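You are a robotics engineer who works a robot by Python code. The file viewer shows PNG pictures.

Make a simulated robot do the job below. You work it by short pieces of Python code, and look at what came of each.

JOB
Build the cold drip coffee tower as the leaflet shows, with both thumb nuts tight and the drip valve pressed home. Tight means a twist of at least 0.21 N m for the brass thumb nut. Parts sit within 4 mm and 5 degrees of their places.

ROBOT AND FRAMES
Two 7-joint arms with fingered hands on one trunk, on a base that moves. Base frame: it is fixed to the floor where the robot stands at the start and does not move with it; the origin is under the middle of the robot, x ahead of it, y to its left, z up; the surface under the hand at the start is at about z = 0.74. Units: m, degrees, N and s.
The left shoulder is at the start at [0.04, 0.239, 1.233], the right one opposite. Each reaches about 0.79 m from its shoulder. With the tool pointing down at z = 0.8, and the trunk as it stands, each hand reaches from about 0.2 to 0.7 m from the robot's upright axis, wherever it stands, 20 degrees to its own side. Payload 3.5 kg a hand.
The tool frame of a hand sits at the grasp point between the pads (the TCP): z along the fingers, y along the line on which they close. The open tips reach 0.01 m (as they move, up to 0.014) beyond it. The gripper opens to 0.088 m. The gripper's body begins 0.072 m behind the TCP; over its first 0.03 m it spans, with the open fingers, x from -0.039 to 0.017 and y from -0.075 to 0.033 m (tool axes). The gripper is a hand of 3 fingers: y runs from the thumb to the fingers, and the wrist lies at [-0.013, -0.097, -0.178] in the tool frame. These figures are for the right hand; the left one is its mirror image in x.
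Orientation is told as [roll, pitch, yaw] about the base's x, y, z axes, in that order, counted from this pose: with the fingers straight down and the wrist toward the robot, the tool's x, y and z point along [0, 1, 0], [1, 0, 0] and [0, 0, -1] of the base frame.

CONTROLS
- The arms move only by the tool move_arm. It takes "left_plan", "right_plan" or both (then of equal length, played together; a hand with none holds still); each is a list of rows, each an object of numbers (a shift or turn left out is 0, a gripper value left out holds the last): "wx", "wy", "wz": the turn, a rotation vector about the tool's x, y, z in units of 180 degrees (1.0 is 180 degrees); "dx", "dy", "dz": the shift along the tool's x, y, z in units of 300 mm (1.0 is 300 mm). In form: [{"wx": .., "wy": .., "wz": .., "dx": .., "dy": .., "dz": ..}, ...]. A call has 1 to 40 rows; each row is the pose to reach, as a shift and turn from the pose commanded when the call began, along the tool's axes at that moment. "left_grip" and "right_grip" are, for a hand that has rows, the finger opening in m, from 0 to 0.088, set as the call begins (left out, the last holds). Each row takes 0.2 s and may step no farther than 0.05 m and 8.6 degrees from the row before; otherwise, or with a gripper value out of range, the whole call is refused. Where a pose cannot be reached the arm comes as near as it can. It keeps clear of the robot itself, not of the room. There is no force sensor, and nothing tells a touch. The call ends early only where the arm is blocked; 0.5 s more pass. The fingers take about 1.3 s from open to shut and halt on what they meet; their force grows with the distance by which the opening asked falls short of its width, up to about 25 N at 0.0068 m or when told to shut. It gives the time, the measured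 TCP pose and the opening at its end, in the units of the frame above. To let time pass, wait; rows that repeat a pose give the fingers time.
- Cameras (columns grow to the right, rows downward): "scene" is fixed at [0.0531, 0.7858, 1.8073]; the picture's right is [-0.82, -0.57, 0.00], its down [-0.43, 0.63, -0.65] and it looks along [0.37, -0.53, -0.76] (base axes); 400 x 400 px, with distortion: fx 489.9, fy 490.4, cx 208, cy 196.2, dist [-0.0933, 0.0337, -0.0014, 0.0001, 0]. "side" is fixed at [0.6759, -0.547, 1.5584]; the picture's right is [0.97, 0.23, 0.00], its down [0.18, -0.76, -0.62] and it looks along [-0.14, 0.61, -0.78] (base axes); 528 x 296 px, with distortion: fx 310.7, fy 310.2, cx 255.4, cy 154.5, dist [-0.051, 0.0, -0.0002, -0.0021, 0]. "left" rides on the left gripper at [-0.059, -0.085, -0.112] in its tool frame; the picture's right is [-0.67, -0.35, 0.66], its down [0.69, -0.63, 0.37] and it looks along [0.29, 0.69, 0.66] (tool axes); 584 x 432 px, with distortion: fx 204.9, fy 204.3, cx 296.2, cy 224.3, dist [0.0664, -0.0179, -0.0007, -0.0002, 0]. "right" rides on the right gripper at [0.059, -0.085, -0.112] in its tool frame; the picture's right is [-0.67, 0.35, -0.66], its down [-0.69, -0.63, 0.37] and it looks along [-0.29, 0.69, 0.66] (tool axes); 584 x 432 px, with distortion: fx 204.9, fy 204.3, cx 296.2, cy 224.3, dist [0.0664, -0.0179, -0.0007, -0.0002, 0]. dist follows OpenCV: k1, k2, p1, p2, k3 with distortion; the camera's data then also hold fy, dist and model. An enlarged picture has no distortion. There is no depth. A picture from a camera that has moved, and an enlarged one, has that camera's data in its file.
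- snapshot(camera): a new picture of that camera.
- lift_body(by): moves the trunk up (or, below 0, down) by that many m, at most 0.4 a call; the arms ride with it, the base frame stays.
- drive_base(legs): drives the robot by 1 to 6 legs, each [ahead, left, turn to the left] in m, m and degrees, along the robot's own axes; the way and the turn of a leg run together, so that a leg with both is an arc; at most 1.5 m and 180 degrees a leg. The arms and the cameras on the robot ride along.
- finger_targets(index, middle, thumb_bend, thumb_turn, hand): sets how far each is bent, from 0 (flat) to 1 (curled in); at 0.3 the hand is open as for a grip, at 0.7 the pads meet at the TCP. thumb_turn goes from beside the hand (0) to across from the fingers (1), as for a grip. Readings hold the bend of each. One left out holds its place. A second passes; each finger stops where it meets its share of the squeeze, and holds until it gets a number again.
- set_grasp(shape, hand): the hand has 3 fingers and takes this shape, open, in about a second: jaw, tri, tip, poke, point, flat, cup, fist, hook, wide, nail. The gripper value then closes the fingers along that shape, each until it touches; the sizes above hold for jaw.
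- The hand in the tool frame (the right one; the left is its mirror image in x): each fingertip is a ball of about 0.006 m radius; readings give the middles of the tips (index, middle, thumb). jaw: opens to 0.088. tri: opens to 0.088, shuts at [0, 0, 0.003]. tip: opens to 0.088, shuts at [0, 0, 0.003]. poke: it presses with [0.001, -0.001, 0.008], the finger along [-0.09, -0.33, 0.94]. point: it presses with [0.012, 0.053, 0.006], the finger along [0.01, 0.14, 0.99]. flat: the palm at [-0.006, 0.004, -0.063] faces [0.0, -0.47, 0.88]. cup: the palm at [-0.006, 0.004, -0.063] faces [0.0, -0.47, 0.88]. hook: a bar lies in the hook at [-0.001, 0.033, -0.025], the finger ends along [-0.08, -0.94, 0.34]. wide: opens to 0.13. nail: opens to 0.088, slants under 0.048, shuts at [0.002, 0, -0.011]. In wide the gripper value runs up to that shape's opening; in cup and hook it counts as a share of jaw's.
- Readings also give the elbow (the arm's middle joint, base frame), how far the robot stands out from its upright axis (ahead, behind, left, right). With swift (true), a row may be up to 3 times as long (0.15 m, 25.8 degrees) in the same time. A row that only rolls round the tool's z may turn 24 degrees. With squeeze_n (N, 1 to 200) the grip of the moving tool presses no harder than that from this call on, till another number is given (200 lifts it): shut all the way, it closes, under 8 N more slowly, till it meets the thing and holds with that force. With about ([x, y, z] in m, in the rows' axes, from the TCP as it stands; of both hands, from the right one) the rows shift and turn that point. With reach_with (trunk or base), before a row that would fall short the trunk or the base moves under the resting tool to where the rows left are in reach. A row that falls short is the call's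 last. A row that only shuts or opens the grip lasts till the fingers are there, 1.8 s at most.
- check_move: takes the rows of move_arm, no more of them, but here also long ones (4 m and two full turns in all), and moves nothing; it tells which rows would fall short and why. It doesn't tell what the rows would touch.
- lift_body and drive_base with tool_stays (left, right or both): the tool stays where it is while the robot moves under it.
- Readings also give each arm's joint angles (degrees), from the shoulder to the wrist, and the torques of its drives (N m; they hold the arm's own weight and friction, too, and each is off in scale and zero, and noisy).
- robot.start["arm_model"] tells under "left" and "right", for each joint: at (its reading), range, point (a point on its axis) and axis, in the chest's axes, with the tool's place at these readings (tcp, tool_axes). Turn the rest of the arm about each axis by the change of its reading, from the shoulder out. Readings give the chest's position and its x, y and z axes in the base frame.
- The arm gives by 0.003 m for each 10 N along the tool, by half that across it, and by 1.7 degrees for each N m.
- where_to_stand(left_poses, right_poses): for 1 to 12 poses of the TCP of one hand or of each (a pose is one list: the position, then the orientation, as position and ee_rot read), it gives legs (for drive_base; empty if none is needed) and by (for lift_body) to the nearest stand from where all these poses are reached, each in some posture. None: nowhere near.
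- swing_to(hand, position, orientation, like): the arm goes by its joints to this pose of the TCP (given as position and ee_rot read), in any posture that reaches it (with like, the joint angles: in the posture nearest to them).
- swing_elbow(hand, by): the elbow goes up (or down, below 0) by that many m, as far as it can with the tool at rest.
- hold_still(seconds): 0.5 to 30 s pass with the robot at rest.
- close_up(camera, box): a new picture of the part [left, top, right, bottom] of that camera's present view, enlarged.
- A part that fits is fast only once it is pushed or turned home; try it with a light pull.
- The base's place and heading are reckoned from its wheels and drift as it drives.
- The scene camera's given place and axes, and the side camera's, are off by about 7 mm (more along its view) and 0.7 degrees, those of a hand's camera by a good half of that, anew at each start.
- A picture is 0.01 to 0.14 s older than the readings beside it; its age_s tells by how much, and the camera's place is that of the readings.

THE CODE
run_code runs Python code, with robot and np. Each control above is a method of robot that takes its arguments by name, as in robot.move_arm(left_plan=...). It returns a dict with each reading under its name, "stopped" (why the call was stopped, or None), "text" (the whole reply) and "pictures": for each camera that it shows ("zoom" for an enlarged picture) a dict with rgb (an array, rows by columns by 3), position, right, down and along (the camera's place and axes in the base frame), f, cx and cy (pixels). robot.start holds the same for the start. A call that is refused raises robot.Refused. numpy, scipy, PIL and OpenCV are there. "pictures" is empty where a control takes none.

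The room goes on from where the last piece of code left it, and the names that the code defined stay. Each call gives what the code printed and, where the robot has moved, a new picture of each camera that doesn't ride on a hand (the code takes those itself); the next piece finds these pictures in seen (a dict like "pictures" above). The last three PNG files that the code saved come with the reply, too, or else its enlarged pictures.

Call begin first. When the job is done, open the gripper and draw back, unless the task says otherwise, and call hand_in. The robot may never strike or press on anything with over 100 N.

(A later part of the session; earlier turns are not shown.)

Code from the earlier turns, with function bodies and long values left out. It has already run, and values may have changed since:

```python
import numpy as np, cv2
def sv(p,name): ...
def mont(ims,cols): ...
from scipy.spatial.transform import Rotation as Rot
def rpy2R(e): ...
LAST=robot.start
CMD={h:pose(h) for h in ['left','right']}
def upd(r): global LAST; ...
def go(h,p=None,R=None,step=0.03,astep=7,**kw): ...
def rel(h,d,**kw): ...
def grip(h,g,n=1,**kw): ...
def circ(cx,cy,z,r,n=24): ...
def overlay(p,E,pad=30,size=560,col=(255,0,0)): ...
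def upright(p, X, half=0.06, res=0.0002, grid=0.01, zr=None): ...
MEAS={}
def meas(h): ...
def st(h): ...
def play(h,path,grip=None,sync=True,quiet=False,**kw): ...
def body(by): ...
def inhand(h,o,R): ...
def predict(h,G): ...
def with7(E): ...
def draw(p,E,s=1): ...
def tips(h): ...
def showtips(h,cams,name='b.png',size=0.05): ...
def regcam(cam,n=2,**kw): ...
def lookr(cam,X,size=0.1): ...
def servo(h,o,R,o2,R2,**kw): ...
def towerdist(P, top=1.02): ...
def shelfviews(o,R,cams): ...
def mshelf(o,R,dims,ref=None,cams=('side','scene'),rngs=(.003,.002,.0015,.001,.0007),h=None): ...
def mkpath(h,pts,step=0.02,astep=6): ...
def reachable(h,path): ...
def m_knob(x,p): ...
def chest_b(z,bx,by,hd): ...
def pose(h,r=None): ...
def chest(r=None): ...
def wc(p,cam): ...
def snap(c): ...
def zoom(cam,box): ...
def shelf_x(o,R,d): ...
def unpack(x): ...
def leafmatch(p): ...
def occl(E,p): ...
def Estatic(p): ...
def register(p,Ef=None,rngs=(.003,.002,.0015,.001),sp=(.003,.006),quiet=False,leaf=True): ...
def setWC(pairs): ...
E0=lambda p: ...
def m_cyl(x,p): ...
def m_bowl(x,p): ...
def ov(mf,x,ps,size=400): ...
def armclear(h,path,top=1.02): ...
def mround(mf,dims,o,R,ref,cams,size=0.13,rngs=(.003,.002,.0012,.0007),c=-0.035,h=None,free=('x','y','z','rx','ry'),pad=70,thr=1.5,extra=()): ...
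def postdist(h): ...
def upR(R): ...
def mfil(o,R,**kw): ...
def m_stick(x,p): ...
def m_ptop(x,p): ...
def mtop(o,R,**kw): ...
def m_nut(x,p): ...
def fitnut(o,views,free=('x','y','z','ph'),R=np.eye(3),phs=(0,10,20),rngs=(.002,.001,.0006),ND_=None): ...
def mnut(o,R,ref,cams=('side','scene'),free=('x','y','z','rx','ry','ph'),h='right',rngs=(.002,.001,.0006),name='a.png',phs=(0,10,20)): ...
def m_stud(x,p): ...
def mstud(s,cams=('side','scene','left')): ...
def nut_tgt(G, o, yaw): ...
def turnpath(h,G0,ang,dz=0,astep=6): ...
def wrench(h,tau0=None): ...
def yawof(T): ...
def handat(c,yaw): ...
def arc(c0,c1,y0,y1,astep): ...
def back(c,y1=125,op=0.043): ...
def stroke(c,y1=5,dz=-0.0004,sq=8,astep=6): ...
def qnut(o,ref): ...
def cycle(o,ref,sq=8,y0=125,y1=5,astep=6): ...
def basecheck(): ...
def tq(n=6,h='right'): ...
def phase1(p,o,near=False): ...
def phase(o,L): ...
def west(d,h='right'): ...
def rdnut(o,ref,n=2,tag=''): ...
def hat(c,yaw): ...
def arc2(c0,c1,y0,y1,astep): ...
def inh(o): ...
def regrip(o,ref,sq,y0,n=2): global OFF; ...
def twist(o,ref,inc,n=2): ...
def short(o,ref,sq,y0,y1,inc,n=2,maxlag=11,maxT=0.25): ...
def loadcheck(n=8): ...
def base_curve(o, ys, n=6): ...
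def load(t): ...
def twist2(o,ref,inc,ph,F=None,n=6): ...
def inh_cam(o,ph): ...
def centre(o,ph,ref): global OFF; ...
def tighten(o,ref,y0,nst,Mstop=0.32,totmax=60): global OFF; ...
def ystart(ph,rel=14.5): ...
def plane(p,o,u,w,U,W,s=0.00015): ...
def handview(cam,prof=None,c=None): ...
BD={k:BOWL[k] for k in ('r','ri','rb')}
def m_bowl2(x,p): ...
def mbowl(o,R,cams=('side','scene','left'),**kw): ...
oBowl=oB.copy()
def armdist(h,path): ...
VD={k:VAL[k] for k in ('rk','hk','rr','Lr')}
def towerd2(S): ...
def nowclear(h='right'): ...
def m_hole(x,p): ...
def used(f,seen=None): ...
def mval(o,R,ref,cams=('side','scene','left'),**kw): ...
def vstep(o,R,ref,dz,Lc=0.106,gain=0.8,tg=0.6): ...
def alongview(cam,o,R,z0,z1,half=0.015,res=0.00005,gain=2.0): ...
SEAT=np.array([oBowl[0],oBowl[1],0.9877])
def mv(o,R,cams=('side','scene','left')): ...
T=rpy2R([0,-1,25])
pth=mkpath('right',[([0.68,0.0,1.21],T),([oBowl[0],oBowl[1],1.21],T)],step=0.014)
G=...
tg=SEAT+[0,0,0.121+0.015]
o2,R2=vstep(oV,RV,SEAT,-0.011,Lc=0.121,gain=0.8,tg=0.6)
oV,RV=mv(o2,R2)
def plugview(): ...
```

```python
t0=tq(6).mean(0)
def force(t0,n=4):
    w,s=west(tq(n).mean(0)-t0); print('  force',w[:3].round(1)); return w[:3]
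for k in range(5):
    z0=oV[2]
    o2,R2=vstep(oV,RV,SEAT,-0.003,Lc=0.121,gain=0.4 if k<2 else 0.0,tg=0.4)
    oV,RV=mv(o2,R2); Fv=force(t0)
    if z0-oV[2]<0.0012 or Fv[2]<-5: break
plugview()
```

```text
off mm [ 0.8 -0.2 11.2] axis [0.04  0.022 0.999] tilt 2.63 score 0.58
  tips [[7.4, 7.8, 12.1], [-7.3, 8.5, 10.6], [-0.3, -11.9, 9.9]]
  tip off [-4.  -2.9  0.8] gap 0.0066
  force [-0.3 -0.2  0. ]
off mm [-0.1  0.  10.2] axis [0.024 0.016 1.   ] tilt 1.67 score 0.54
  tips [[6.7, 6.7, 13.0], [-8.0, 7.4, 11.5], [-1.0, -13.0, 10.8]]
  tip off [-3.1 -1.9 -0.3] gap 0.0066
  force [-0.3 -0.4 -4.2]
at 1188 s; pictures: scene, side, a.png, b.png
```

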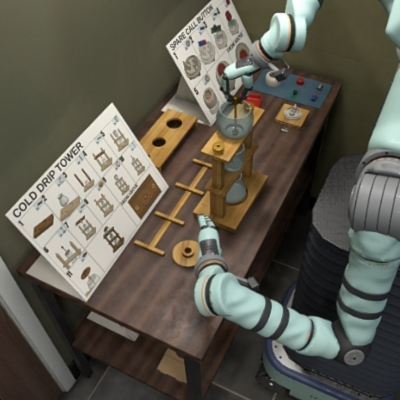

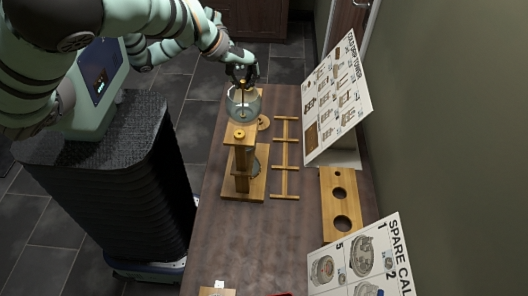

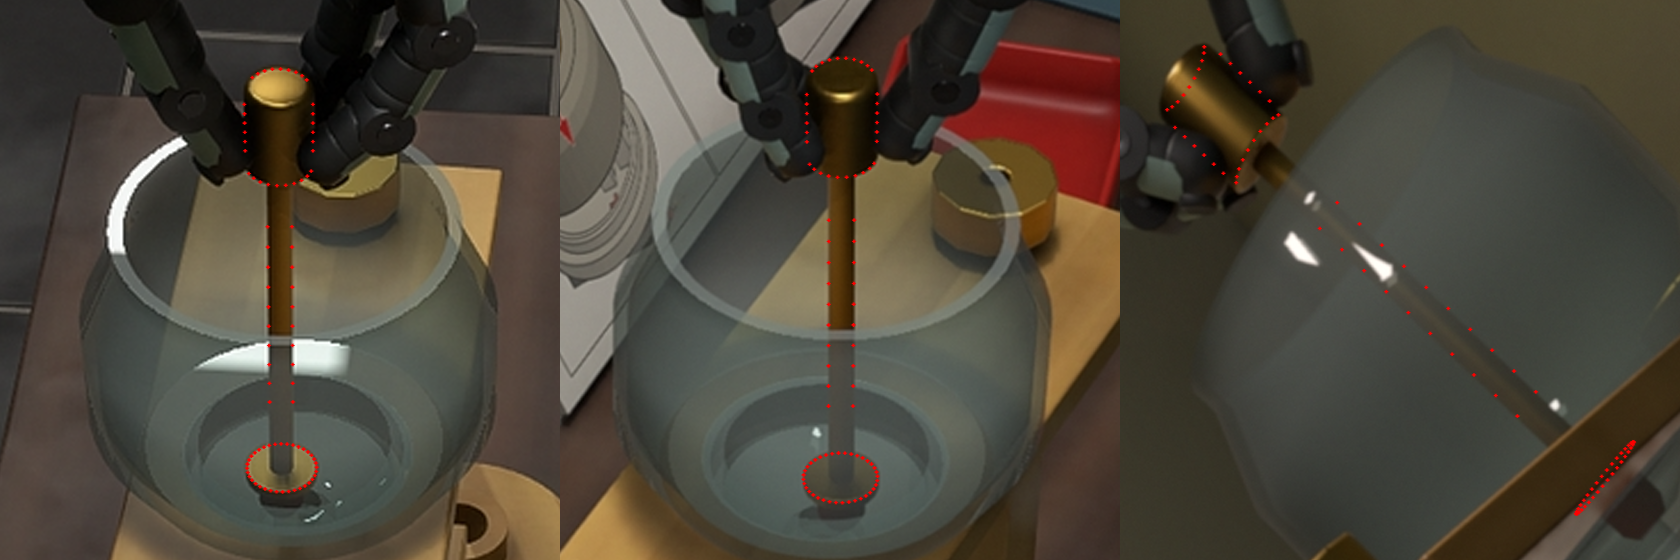

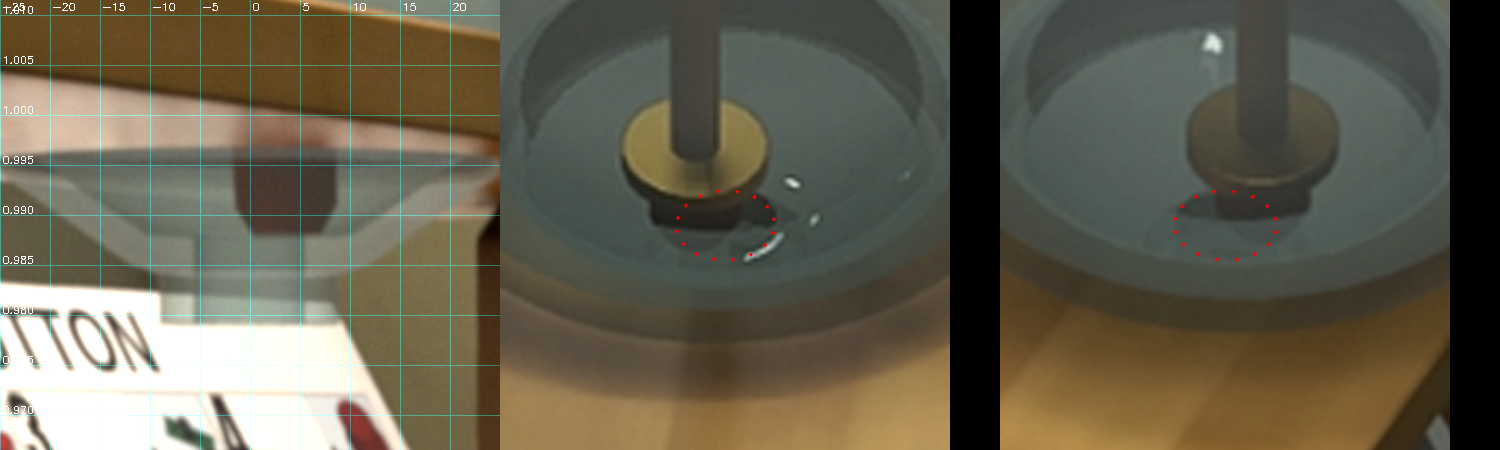

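```python
go('right',CMD['right'][0]+[0,0,0.004],sync=False)
oV,RV=mv(oV+[0,0,0.002],RV)
for k in range(4):
    tip=oV-0.121*RV[:,2]-SEAT
    if np.linalg.norm(tip[:2])<0.001 and tip[2]<0.0025: break
    o2,R2=vstep(oV,RV,SEAT,0.0015-tip[2],Lc=0.121,gain=0.8,tg=0.6)
    oV,RV=mv(o2,R2)
tip=oV-0.121*RV[:,2]-SEAT
if np.linalg.norm(tip[:2])<0.0012:
    o2,R2=vstep(oV,RV,SEAT,-0.004-tip[2],Lc=0.121,gain=0.5,tg=0.0)
    oV,RV=mv(o2,R2); force(t0)
plugview()
```

```text
right t 1189.1 pos [0.5157 0.0074 1.1021] rot [ 0.2 -2.  24.8] gap 0.0047 err [-1.2 -1.2  0.3] [-0.06  0.05 -0.15] q [ 139   47 -112  123   92  -57  111] T [11.37, 3.51, 4.34, -3.28, -0.26, -0.01, 0.15]
off mm [ 0.2 -0.1 11.5] axis [0.012 0.01  1.   ] tilt 0.89 score 0.54
  tips [[6.5, 6.4, 11.8], [-8.2, 7.1, 10.3], [-0.9, -13.8, 10.5]]
  tip off [-1.2 -1.3  1. ] gap 0.0047
off mm [-0.3  0.6 12. ] axis [-0.005  0.011  1.   ] tilt 0.69 score 0.53
  tips [[6.7, 6.8, 11.6], [-8.0, 7.5, 10.1], [-1.3, -13.4, 10.7]]
  tip off [ 0.3 -0.7  1.5] gap 0.0047
off mm [0.7 0.9 6.3] axis [0.004 0.007 1.   ] tilt 0.47 score 0.59
  tips [[6.2, 7.7, 11.5], [-9.3, 7.7, 10.8], [-1.8, -12.5, 10.6]]
  tip off [ 0.3  0.  -4.2] gap 0.0047
  force [-0.2 -0.4  0.1]
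at 1192 s; pictures: scene, side, a.png, b.png
```

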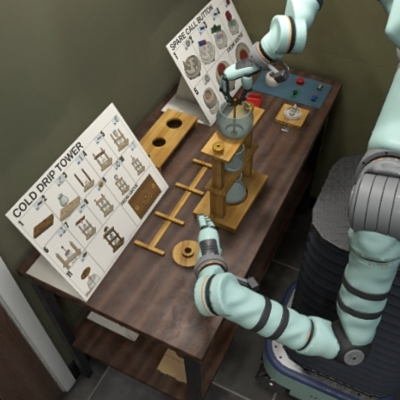

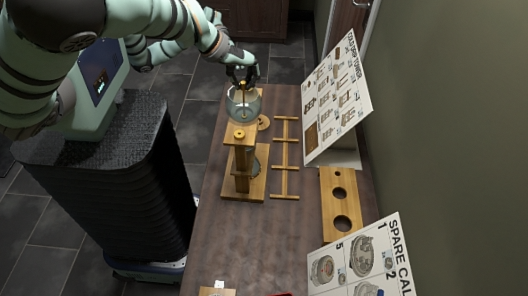

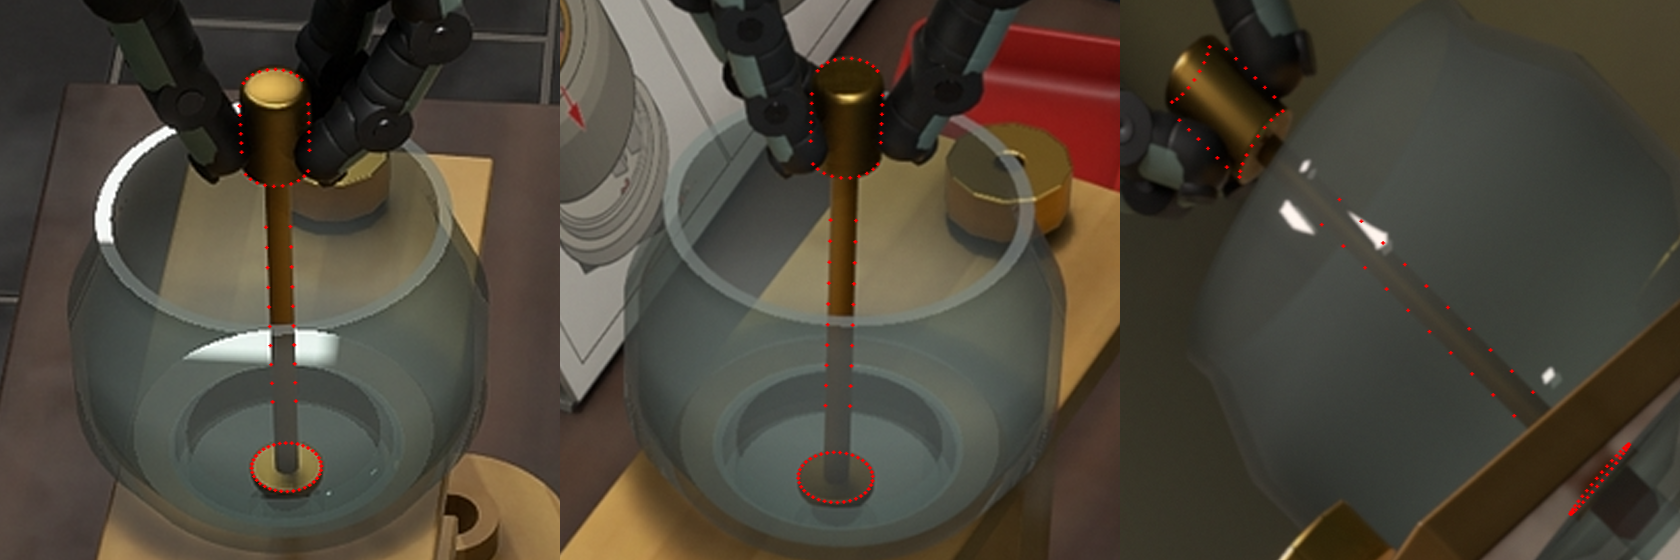

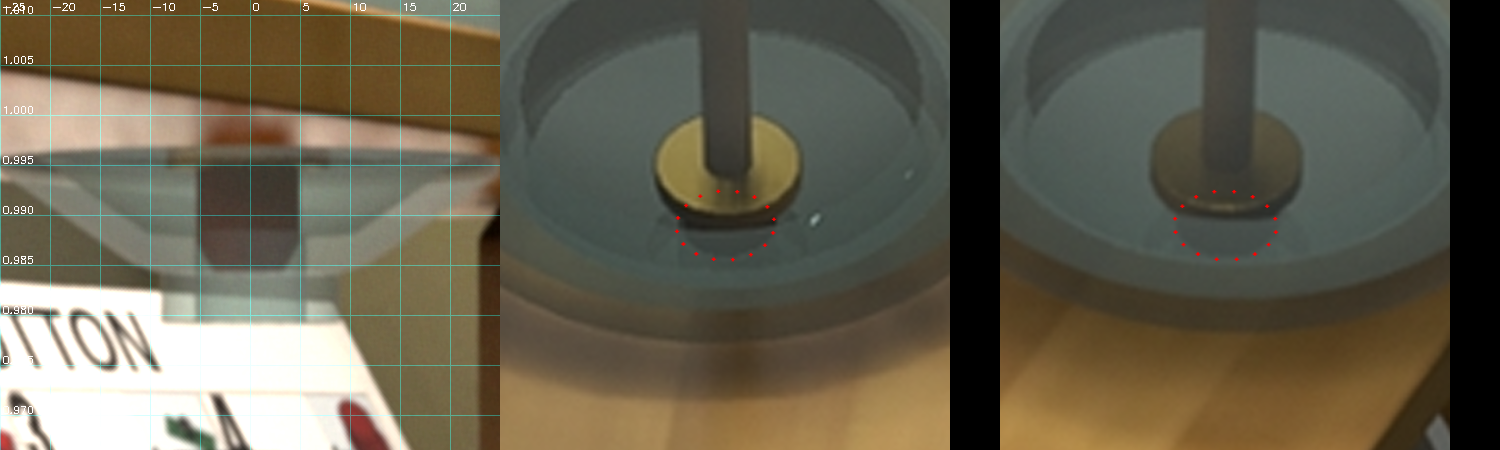

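```python
for k in range(5):
    z0=oV[2]; d=-0.4*(oV-SEAT)[:2]
    go('right',CMD['right'][0]+[d[0],d[1],-0.002],sync=False,quiet=True); meas('right')
    oV,RV=mv(oV-[0,0,0.0012],RV); Fv=force(t0)
    if ((tips('right')-oV)@MEAS['right'][1])[:,2].mean()>0.0135 or Fv[2]<-9: break
plugview()
```

```text
off mm [ 0.2 -0.2  4.8] axis [-0.001  0.004  1.   ] tilt 0.21 score 0.56
  tips [[6.3, 7.2, 12.7], [-9.2, 7.2, 12.0], [-1.7, -13.0, 11.8]]
  tip off [ 0.3 -0.6 -5.7] gap 0.0047
  force [-0.1 -0.3  0.5]
off mm [0.2 0.1 2.7] axis [0.001 0.005 1.   ] tilt 0.31 score 0.56
  tips [[6.9, 6.5, 11.5], [-8.6, 6.5, 10.8], [-1.1, -13.7, 10.6]]
  tip off [ 0.1 -0.6 -7.8] gap 0.0047
  force [-0.1 -0.3  0.4]
off mm [-0.6  0.8  0.5] axis [-0.006  0.01   1.   ] tilt 0.65 score 0.63
  tips [[6.2, 7.7, 12.2], [-9.3, 7.7, 11.5], [-1.8, -12.5, 11.3]]
  tip off [  0.1  -0.4 -10. ] gap 0.0047
  force [-0.2 -0.5  0.3]
off mm [0.3 0.8 0.1] axis [0.    0.008 1.   ] tilt 0.46 score 0.6
  tips [[7.1, 7.0, 11.9], [-7.8, 7.2, 11.0], [-0.9, -13.2, 11.0]]
  tip off [  0.3  -0.2 -10.4] gap 0.0048
  force [-0.4 -0.5 -1.4]
off mm [ 0.1 -0.2  0.2] axis [-0.    -0.004  1.   ] tilt 0.22 score 0.54
  tips [[6.8, 7.2, 12.2], [-8.7, 8.0, 12.9], [-2.0, -12.8, 9.4]]
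  tip off [  0.2   0.3 -10.3] gap 0.005
  force [ 0.2 -0.4 -5.2]
at 1206 s; pictures: scene, side, a.png, b.png
```

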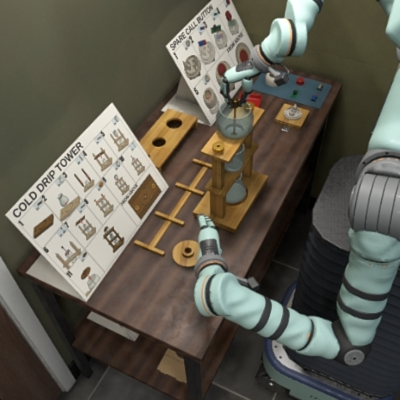

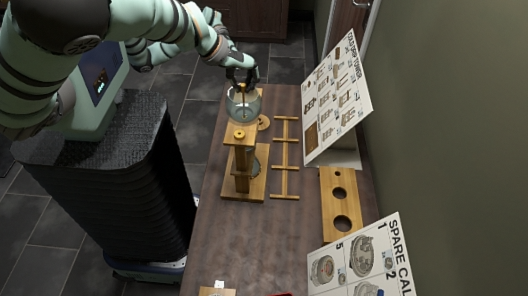

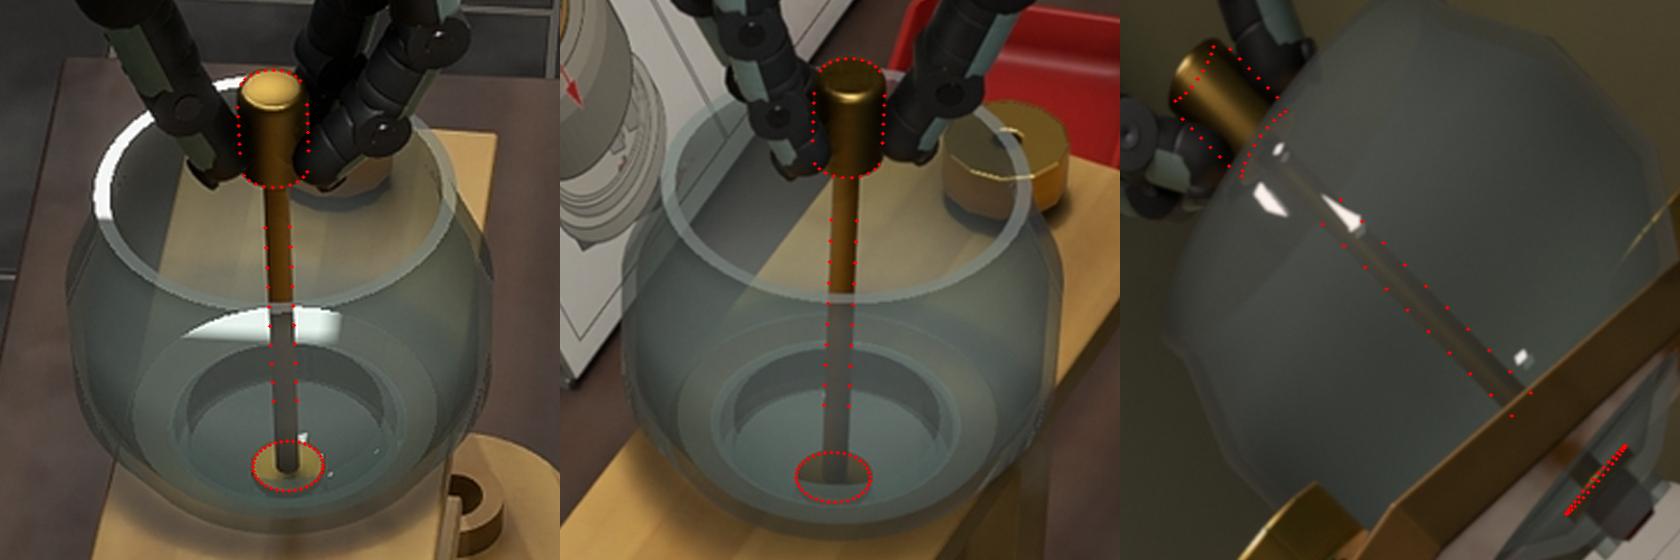

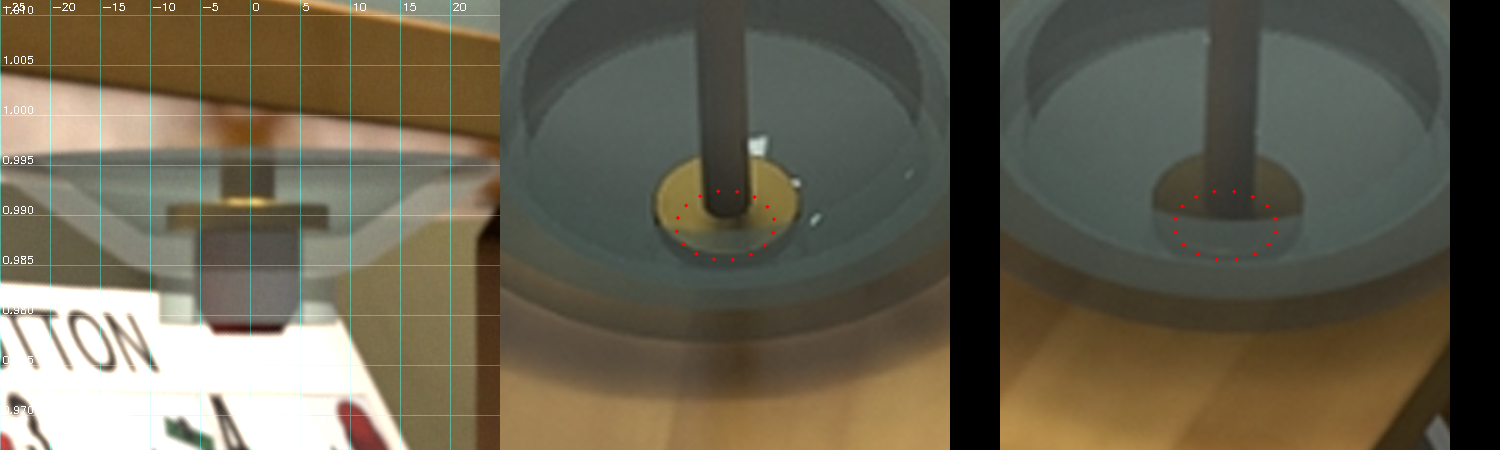

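```python
def gapview(tag):
    p=lookr('left',SEAT,0.03)
    im=np.clip(upright(p,oBowl,half=0.013,res=0.00005,grid=0.1,zr=(0.975,0.997)).astype(float)*2.0,0,255).astype(np.uint8); im=np.ascontiguousarray(im)
    for z in np.arange(0.976,0.997,0.001): r_=int(round((0.997-z)/0.00005)); im[r_,:14 if round(z*1000)%5 else 30]=(255,0,0)
    cv2.putText(im,tag,(150,20),0,0.6,(255,255,0),2); return im
ims=[gapview('5 N')]
grip('right',0.0,squeeze_n=13); 
oV,RV=mv(oV,RV); Fv=force(t0)
for k in range(3):
    d=-0.4*(oV-SEAT)[:2]
    go('right',CMD['right'][0]+[d[0],d[1],-0.0015],sync=False,quiet=True); meas('right')
    oV,RV=mv(oV,RV); Fv=force(t0); ims.append(gapview('%.0f N'%-Fv[2]))
    if ((tips('right')-oV)@MEAS['right'][1])[:,2].mean()>0.0145 or Fv[2]<-13 or np.linalg.norm((oV-SEAT)[:2])>0.003: break
sv(mont(ims,4),'b.png')
```

```text
right t 1206.0 pos [0.5162 0.0079 1.0902] rot [ 0.3 -2.5 24.8] gap 0.0049 err [-0.4 -0.4  3.4] [-0.14  0.01 -0.18] q [ 138   46 -113  124   88  -57  114] T [8.51, 2.48, 2.74, -1.96, -0.16, -0.06, 0.08]
off mm [0.2 0.2 0.3] axis [ 0.001 -0.002  1.   ] tilt 0.12 score 0.55
  tips [[6.6, 6.9, 12.5], [-9.3, 6.2, 10.8], [-1.5, -11.1, 10.3]]
  tip off [  0.1   0.4 -10.2] gap 0.0049
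  force [ 0.2 -0.3 -4.3]
off mm [0.  0.7 0.5] axis [-0.     0.005  1.   ] tilt 0.3 score 0.54
  tips [[6.2, 4.2, 13.9], [-9.3, 4.7, 11.8], [-1.5, -12.6, 11.3]]
  tip off [  0.    0.1 -10. ] gap 0.0049
  force [ 0.2  0.5 -7.8]
off mm [-0.4  0.4  0.6] axis [-0.003  0.004  1.   ] tilt 0.3 score 0.57
  tips [[6.2, 4.4, 14.1], [-9.3, 4.9, 12.0], [-1.5, -12.4, 11.5]]
  tip off [ 0.  -0.1 -9.9] gap 0.0048
  force [ -0.3  -0.8 -10.2]
off mm [-0.3  0.5  0.6] axis [-0.003  0.004  1.   ] tilt 0.3 score 0.58
  tips [[5.7, 5.7, 14.5], [-9.8, 6.2, 12.4], [-2.0, -11.1, 11.9]]
  tip off [ 0.1 -0.1 -9.9] gap 0.0046
  force [ -0.6  -1.4 -12.6]
at 1216 s; pictures: scene, side, a.png
```

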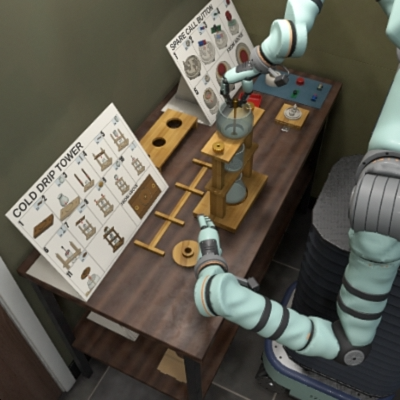

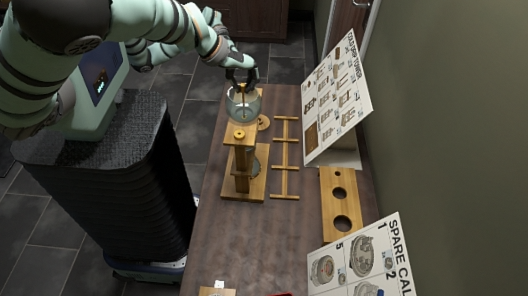

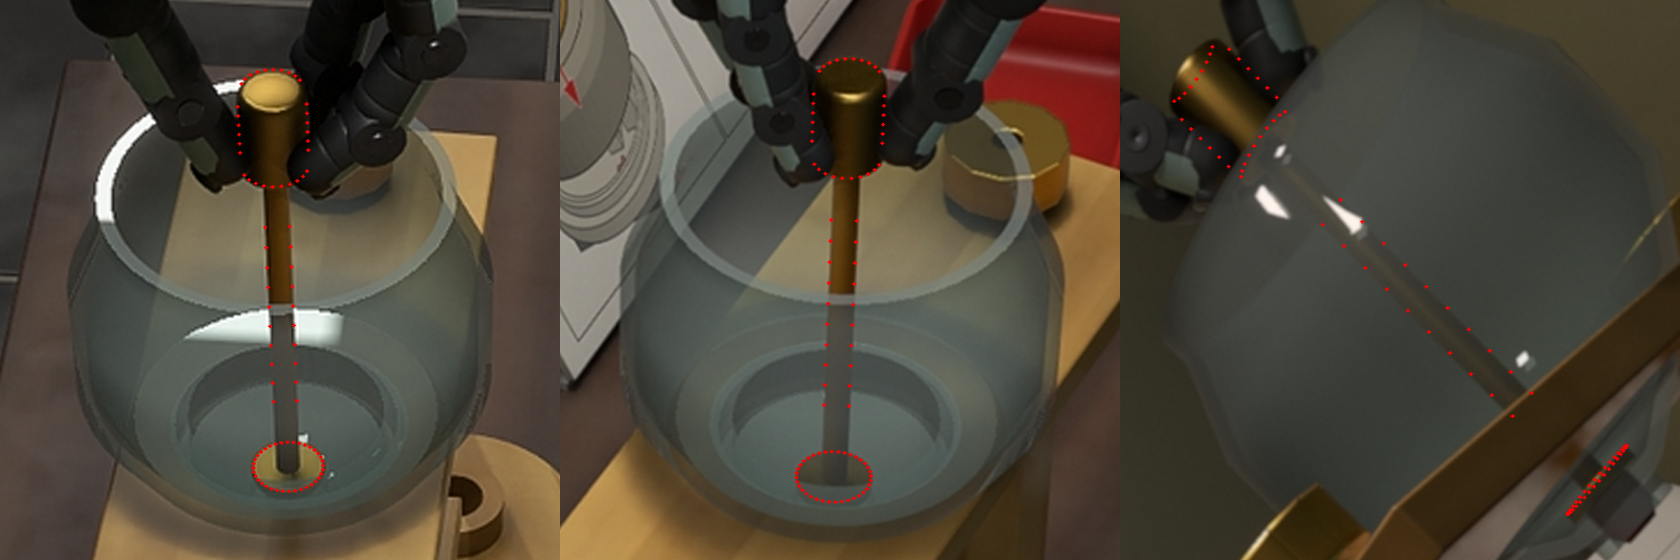

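```python
sv(mont(ims,2),'c.png')
```

```text
at 1216 s; pictures: c.png
```

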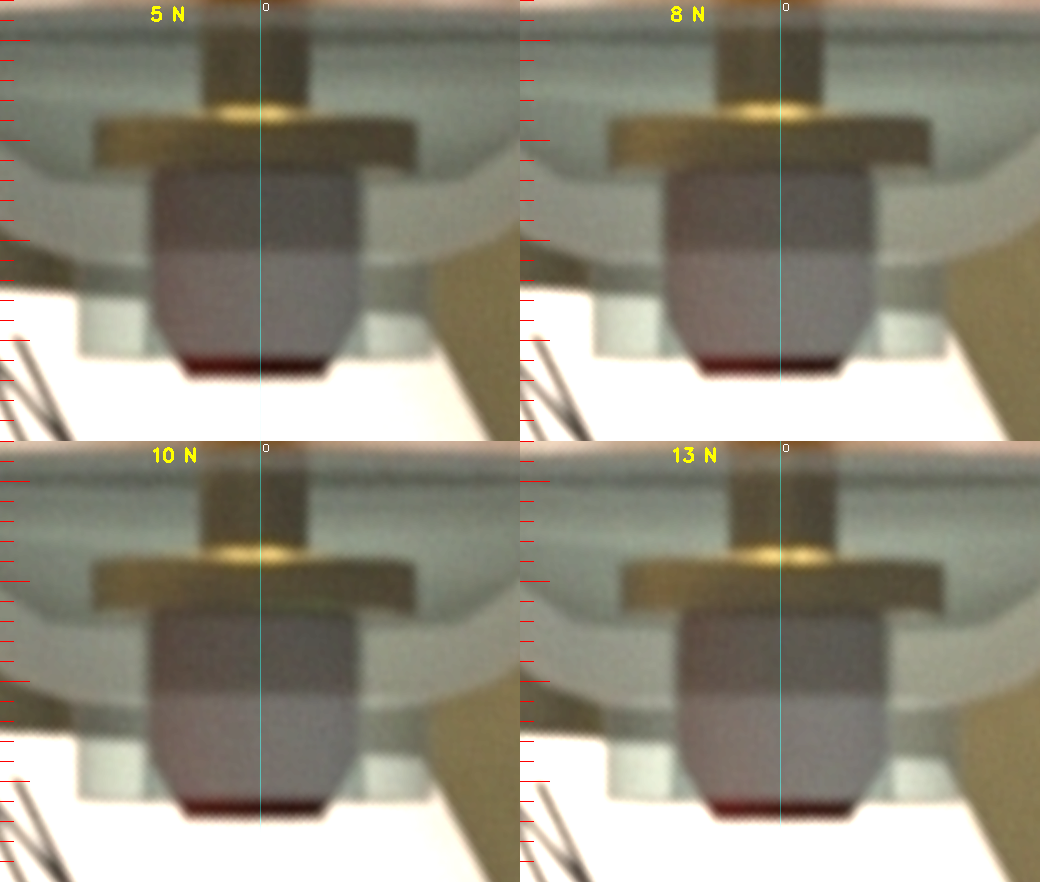

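```python
st('right'); z00=oV[2]; ims=[]
go('right',CMD['right'][0]+[0,0,0.004],step=0.002,sync=False); force(t0)
for k in range(7):
    go('right',CMD['right'][0]+[0,0,0.0015],sync=False,quiet=True); meas('right')
    oV,RV=mv(oV,RV); Fv=force(t0)
    if oV[2]-z00>0.0005: ims.append(gapview('%.1f N'%Fv[2]))
    if oV[2]-z00>0.0014 or Fv[2]>4: break
ims.append(gapview('end %.1f N'%Fv[2]))
sv(mont(ims,2),'c.png')
```

```text
right t 1215.7 pos [0.5161 0.0083 1.0887] rot [ 0.3 -2.5 25. ] gap 0.0058 err [-0.6  0.6  6.3] [-0.08  0.01  0.02] q [ 137   46 -113  124   87  -57  114] T [6.07, 1.14, 0.54, 0.68, 0.74, 0.11, 0.0]
right t 1216.3 pos [0.5157 0.0079 1.0894] rot [ 0.3 -2.5 25. ] gap 0.0052 err [-1.   0.2  3. ] [-0.1   0.03 -0.04] q [ 138   46 -113  124   88  -57  114] T [8.56, 2.51, 2.11, -1.2, 0.34, -0.05, -0.05]
  force [-0.6 -1.  -4.7]
off mm [ 0.3 -0.5  0.6] axis [ 0.001 -0.003  1.   ] tilt 0.19 score 0.58
  tips [[7.5, 5.0, 12.6], [-7.6, 7.0, 13.9], [-1.4, -12.0, 11.1]]
  tip off [ 0.1 -0.1 -9.9] gap 0.0048
  force [ 0.1 -1.2 -2.2]
off mm [ 1.  -0.6  0.7] axis [-0.003  0.004  1.   ] tilt 0.3 score 0.58
  tips [[7.7, 6.7, 13.5], [-7.8, 6.4, 12.4], [-1.3, -12.3, 11.4]]
  tip off [ 1.4 -1.1 -9.8] gap 0.005
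  force [ 0.1 -0.5  0.7]
off mm [ 0.8 -0.3  1.4] axis [-0.012  0.002  1.   ] tilt 0.67 score 0.6
  tips [[7.2, 7.3, 12.9], [-8.2, 6.8, 13.5], [-1.8, -11.7, 10.8]]
  tip off [ 2.2 -0.5 -9.1] gap 0.0047
  force [ 0.1 -0.3  1.6]
off mm [ 0.6 -1.3  3.1] axis [-0.013 -0.001  1.   ] tilt 0.76 score 0.57
  tips [[7.9, 5.8, 12.5], [-8.0, 6.7, 11.9], [0.1, -12.9, 9.2]]
  tip off [ 2.2 -1.2 -7.4] gap 0.0049
  force [ 0.2 -0.3  1.7]
at 1230 s; pictures: scene, side, a.png, c.png
```

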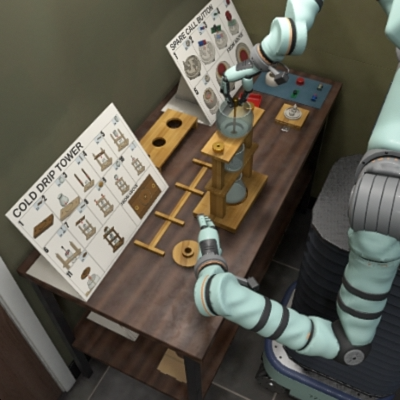

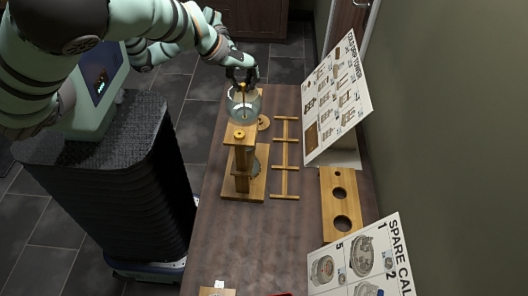

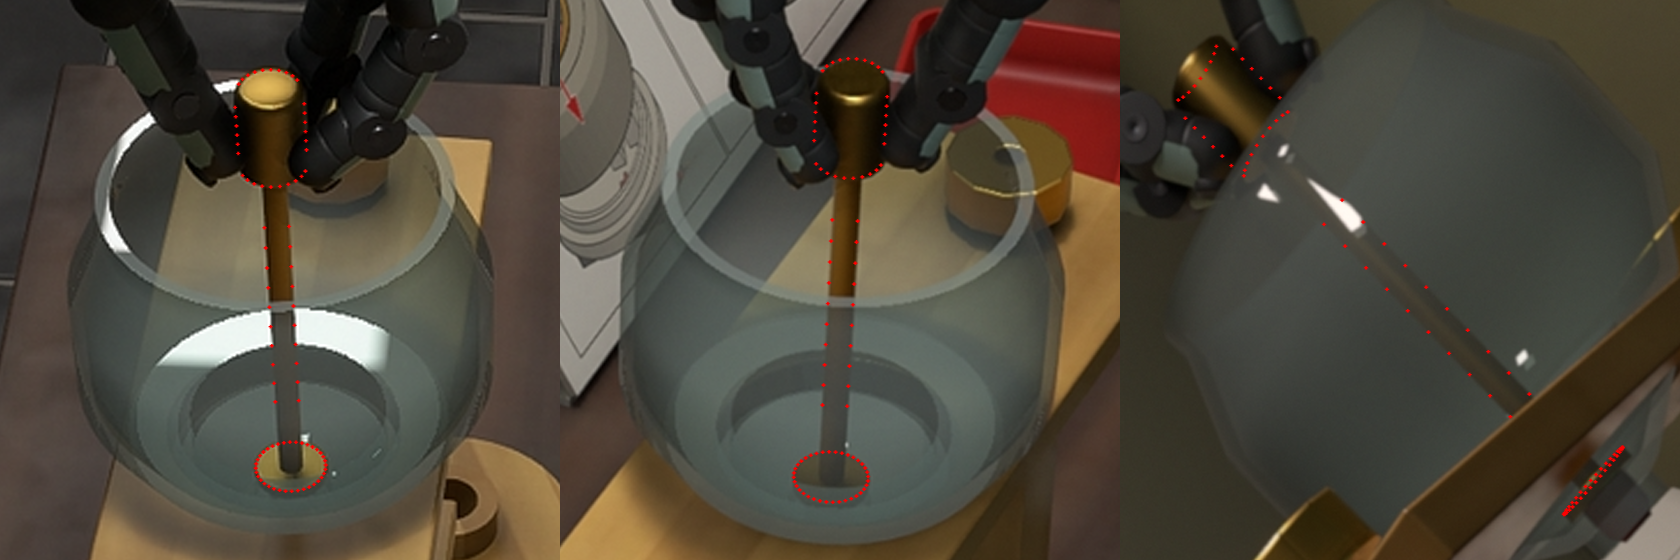

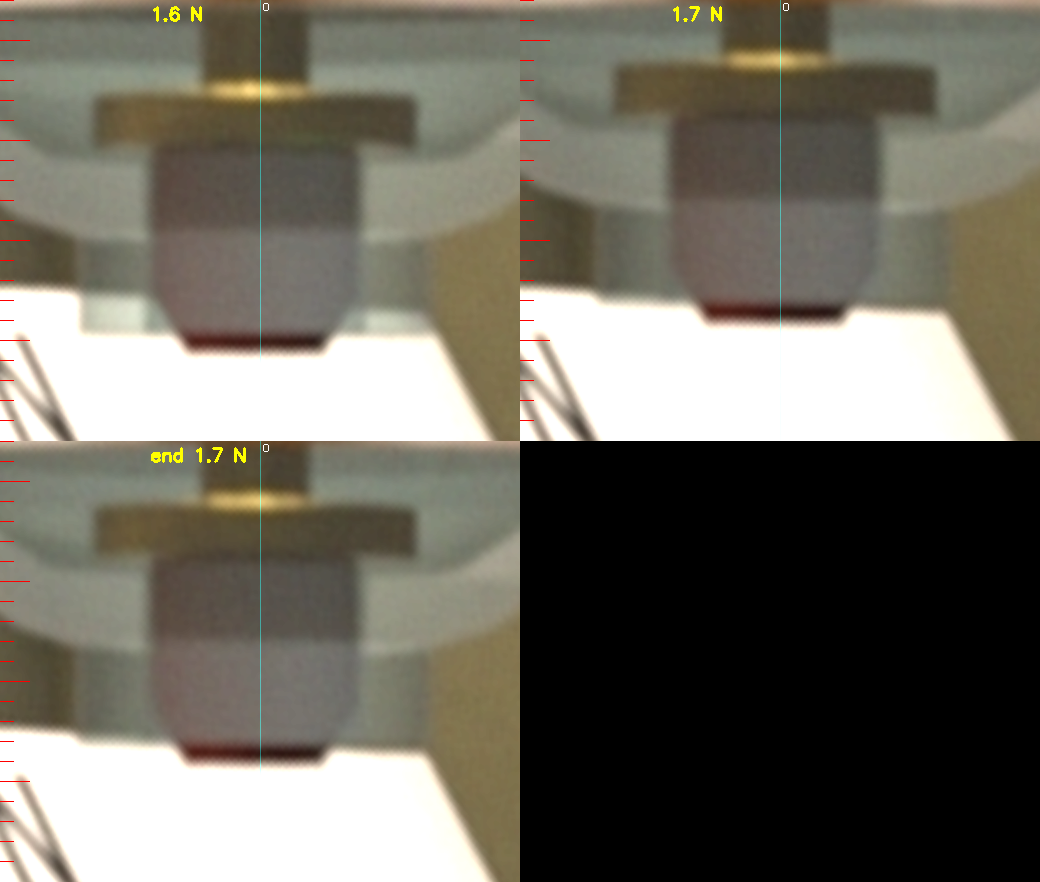

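```python
go('right',CMD['right'][0]+[-0.0005,0.0006,-0.002],sync=False,quiet=True)
go('right',CMD['right'][0]+[0,0,-0.002],sync=False); force(t0)
oV,RV=mv(oV-[0,0,0.0025],RV)
grip('right',0.035)
rel('right',[0,0,0.035],step=0.01)
oV,RV=mv(oV,RV)
oB,RBw=mbowl(oBowl,np.eye(3))
sv(gapview('free'),'c.png')
```

```text
right t 1231.6 pos [0.515  0.0079 1.0894] rot [ 0.3 -2.5 24.9] gap 0.0052 err [-1.2 -0.4  1. ] [-0.14  0.03 -0.11] q [ 138   46 -113  124   88  -57  114] T [9.37, 2.52, 3.66, -2.07, -0.05, 0.01, 0.03]
  force [-0.9 -0.7 -2.1]
off mm [-0.5 -0.   0.6] axis [-0.008  0.002  1.   ] tilt 0.44 score 0.59
  tips [[5.9, 5.0, 12.9], [-9.6, 6.8, 11.9], [-0.7, -13.0, 11.7]]
  tip off [ 0.4 -0.2 -9.9] gap 0.0049
right t 1235.2 pos [0.5155 0.0079 1.0887] rot [ 0.3 -2.4 24.9] gap 0.0358 err [-0.8 -0.5  0.4] [-0.13  0.07 -0.1 ] q [ 138   46 -113  124   88  -57  114] T [10.92, 3.42, 3.84, -2.88, -0.27, -0.15, 0.08]
right t 1236.6 pos [0.5165 0.0069 1.1238] rot [ 0.3 -2.4 24.9] gap 0.0353 err [ 0.2 -1.5  0.5] [-0.21  0.12 -0.13] q [ 141   49 -111  122   96  -58  107] T [9.78, 2.45, 4.01, -3.12, -0.33, 0.0, 0.15]
off mm [ 1.2 -0.5  0.7] axis [-0.    -0.003  1.   ] tilt 0.17 score 0.68
  tips [[6.0, 23.7, -20.3], [-9.6, 23.5, -22.2], [-1.4, -23.4, -22.1]]
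  tip off [ 1.3 -0.1 -9.8] gap 0.0353
off mm [ 0.5  0.7 -0.2] axis [-0.     0.001  1.   ] tilt 0.08 score 0.53
  spigot off [  0.5   0.6 -11.5]
at 1237 s; pictures: scene, side, a.png, c.png
```

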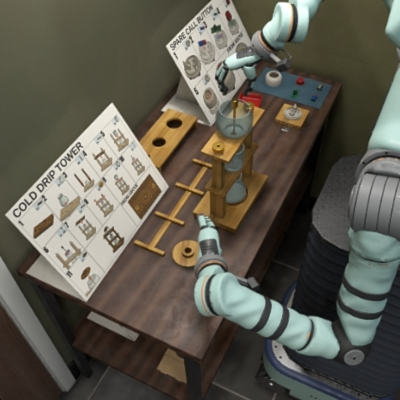

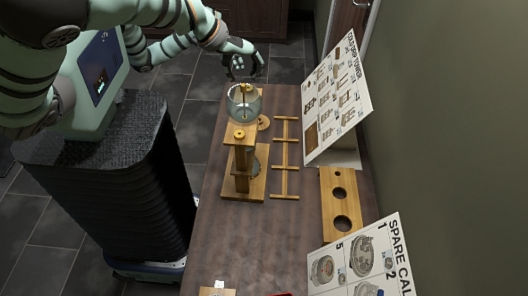

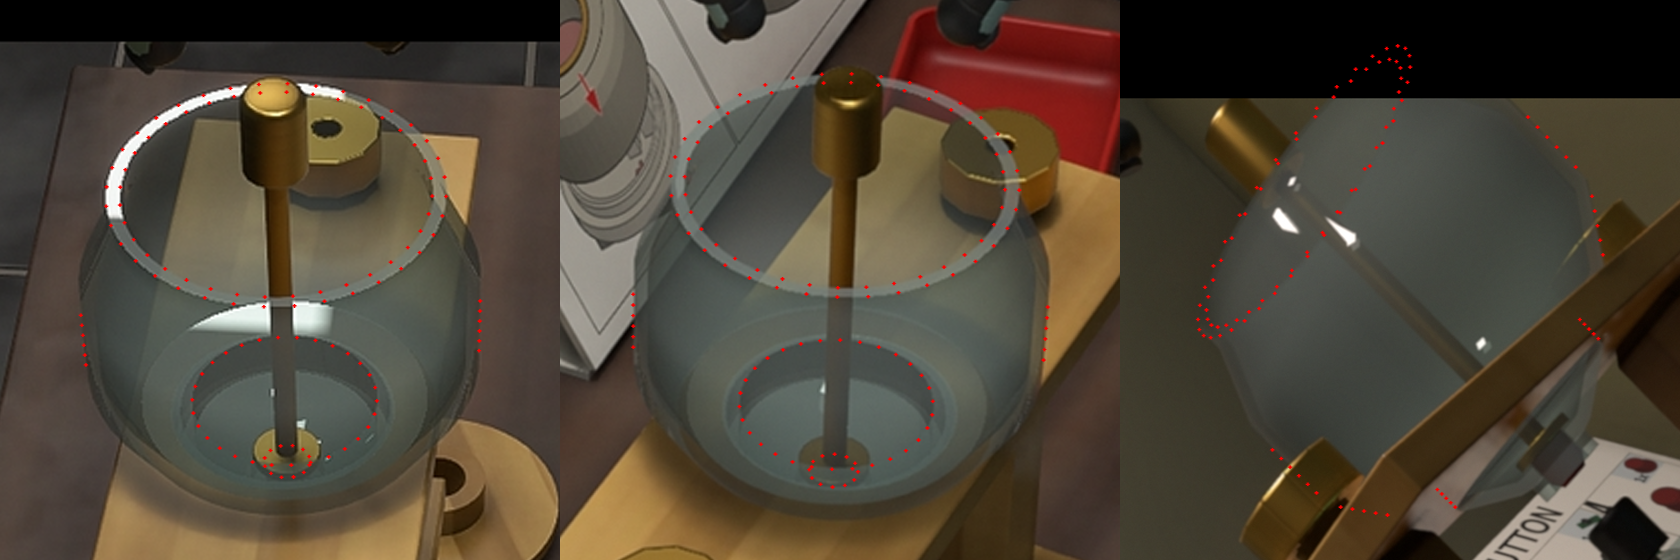

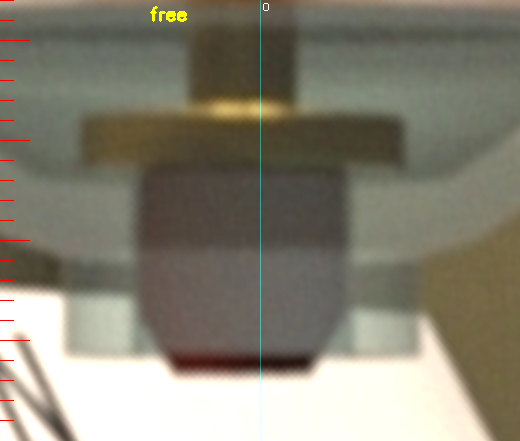

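```python
oBowl=oB.copy()
rel('right',[0,0,0.01],quiet=True)
upd(robot.set_grasp(shape='poke',hand='right')); print(LAST['right_fingertips'])
Tp=rpy2R([0,0,25])@Rot.from_euler('x',-10,degrees=True).as_matrix()
print('finger dir',(Tp@[-0.09,-0.33,0.94]).round(2))
tipb=np.array(LAST['right_fingertips'][0])
go('right',oV+[0,0,0.006+0.006]-Tp@tipb,Tp,step=0.01,astep=4)
print(((tips('right')-oV)*1000).round(1).tolist()); nowclear()
showtips('right',('side','scene','left'))
```

```text
[[0.0007, 0.004, 0.0044], [-0.0082, -0.0027, -0.0351], [0.0101, 0.001, -0.0319]]
finger dir [-0.11 -0.15 -0.98]
right t 1239.9 pos [0.5123 0.006  1.1149] rot [  0.3 -10.2  24.8] gap 0.0 err [-0.   0.6  0.4] [ 0.36 -0.03 -0.15] q [ 142   48 -113  129   80  -60  124] T [9.87, 3.3, 3.43, -2.63, -0.37, -0.29, 0.14]
[[-4.0, 0.2, 13.5], [-9.2, -13.5, 54.3], [-14.5, -1.7, 49.4]]
arm axis to tower 0.221 elbow [ 0.39  -0.3    1.432] wrist [ 0.401 -0.06   1.274]
at 1240 s; pictures: scene, side, b.png
```

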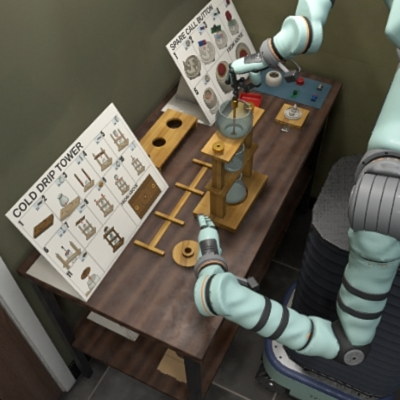

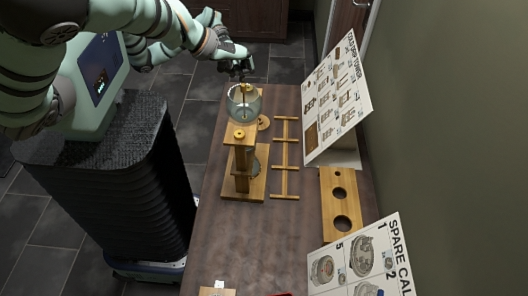

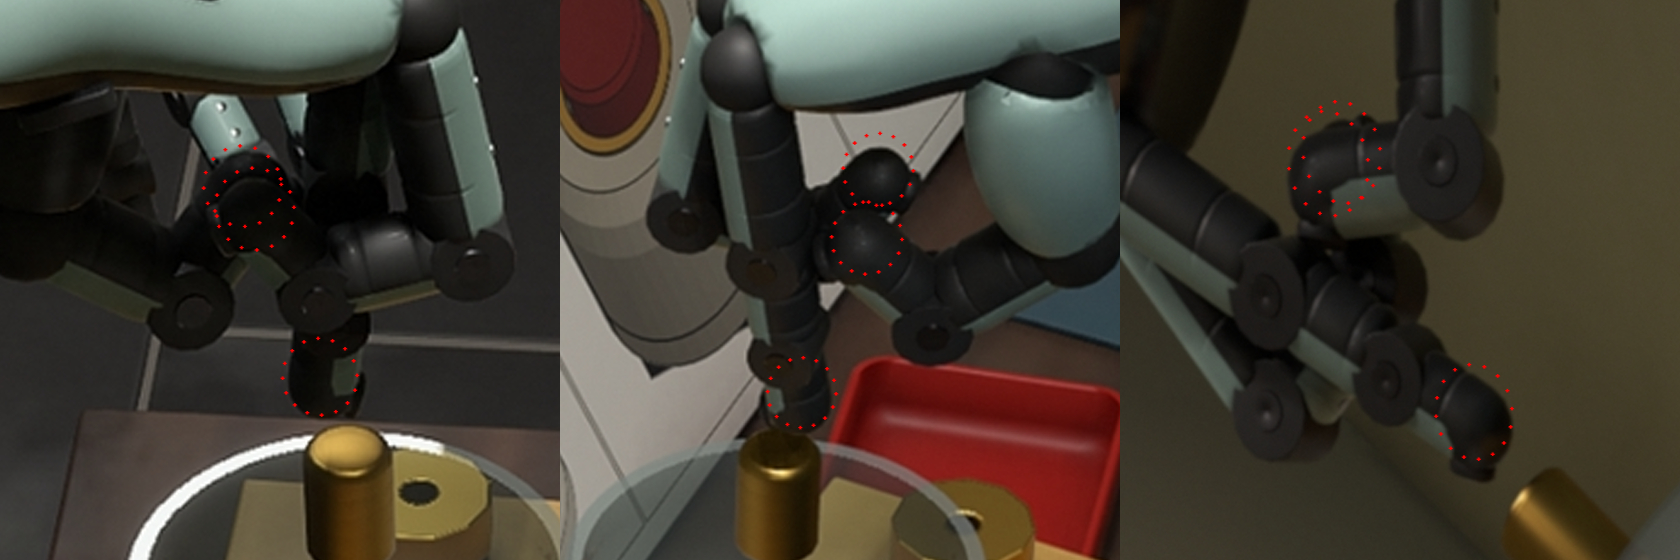

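```python
go('right',CMD['right'][0]+[0.0028,-0.0002,-0.003],sync=False)
t1=tq(6).mean(0); ims=[]; oVr=oV.copy()
print(((tips('right')[0]-oV)*1000).round(1))
for k in range(8):
    go('right',CMD['right'][0]+[0,0,-0.002],sync=False,quiet=True); meas('right')
    o_,R_=mround(m_knob,VD,oVr,RV,oVr,('side','scene','left'),rngs=(.003,.002,.001,.0006),size=0.15,c=-0.05,pad=50)
    Fv=force(t1,3); print('   tip',((tips('right')[0]-o_)*1000).round(1),LAST['right_bend'])
    if Fv[2]<-18 or np.linalg.norm((o_-oVr)[:2])>0.002 or np.linalg.norm(Fv[:2])>3.5 or np.linalg.norm((tips('right')[0]-o_)[:2])>0.006: break
ims.append(gapview('%.0f N'%-Fv[2]))
go('right',CMD['right'][0]+[0,0,0.03],step=0.005,sync=False)
ims.append(gapview('free'))
sv(mont(ims,2),'c.png')
```

```text
right t 1240.5 pos [0.5145 0.0047 1.1122] rot [  0.2 -10.1  24.9] gap 0.0 err [-0.6 -1.   0.3] [-0.09  0.01  0.07] q [ 141   48 -113  129   80  -60  124] T [10.53, 3.26, 3.74, -2.68, -0.31, -0.24, 0.15]
[-1.8 -1.1 10.8]
off mm [-0.1  0.3  0. ] axis [-0.001 -0.001  1.   ] tilt 0.09 score 0.65
  force [ 0.2  0.3 -0.2]
   tip [-1.4 -1.4  9. ] [0.71, 0.92, 1.0, 1.0]
off mm [-0.1  0.3  0. ] axis [-0.002 -0.001  1.   ] tilt 0.12 score 0.65
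  force [-0.1 -0.1 -1.4]
   tip [-0.4 -2.3  6.8] [0.71, 0.92, 1.0, 1.0]
off mm [-0.2  0.6 -0.1] axis [-0.002  0.002  1.   ] tilt 0.16 score 0.65
  force [-0.1 -0.2 -5.8]
   tip [-1.9 -1.5  6.7] [0.71, 0.92, 1.0, 1.0]
off mm [-0.3  0.9 -0.1] axis [-0.002  0.005  1.   ] tilt 0.32 score 0.62
  force [ -1.   -1.3 -11. ]
   tip [-0.4 -1.8  6.8] [0.71, 0.92, 1.0, 1.0]
off mm [-0.6  0.9 -0.1] axis [-0.004  0.005  1.   ] tilt 0.39 score 0.63
  force [ -1.   -0.9 -14.8]
   tip [-1.1 -0.9  5.8] [0.7, 0.92, 1.0, 1.0]
off mm [-0.5  1.  -0.1] axis [-0.004  0.005  1.   ] tilt 0.38 score 0.57
  force [ -1.7  -0.6 -20. ]
   tip [-1.6 -1.   8.2] [0.71, 0.92, 1.0, 1.0]
right t 1258.2 pos [0.5144 0.0046 1.129 ] rot [  0.3 -10.2  24.9] gap 0.0 err [-0.7 -1.  -0.9] [ 0.09 -0.03  0.05] q [ 143   50 -113  128   84  -59  120] T [9.4, 2.23, 3.71, -3.24, -0.4, -0.14, 0.15]
at 1258 s; pictures: scene, side, a.png, c.png
```

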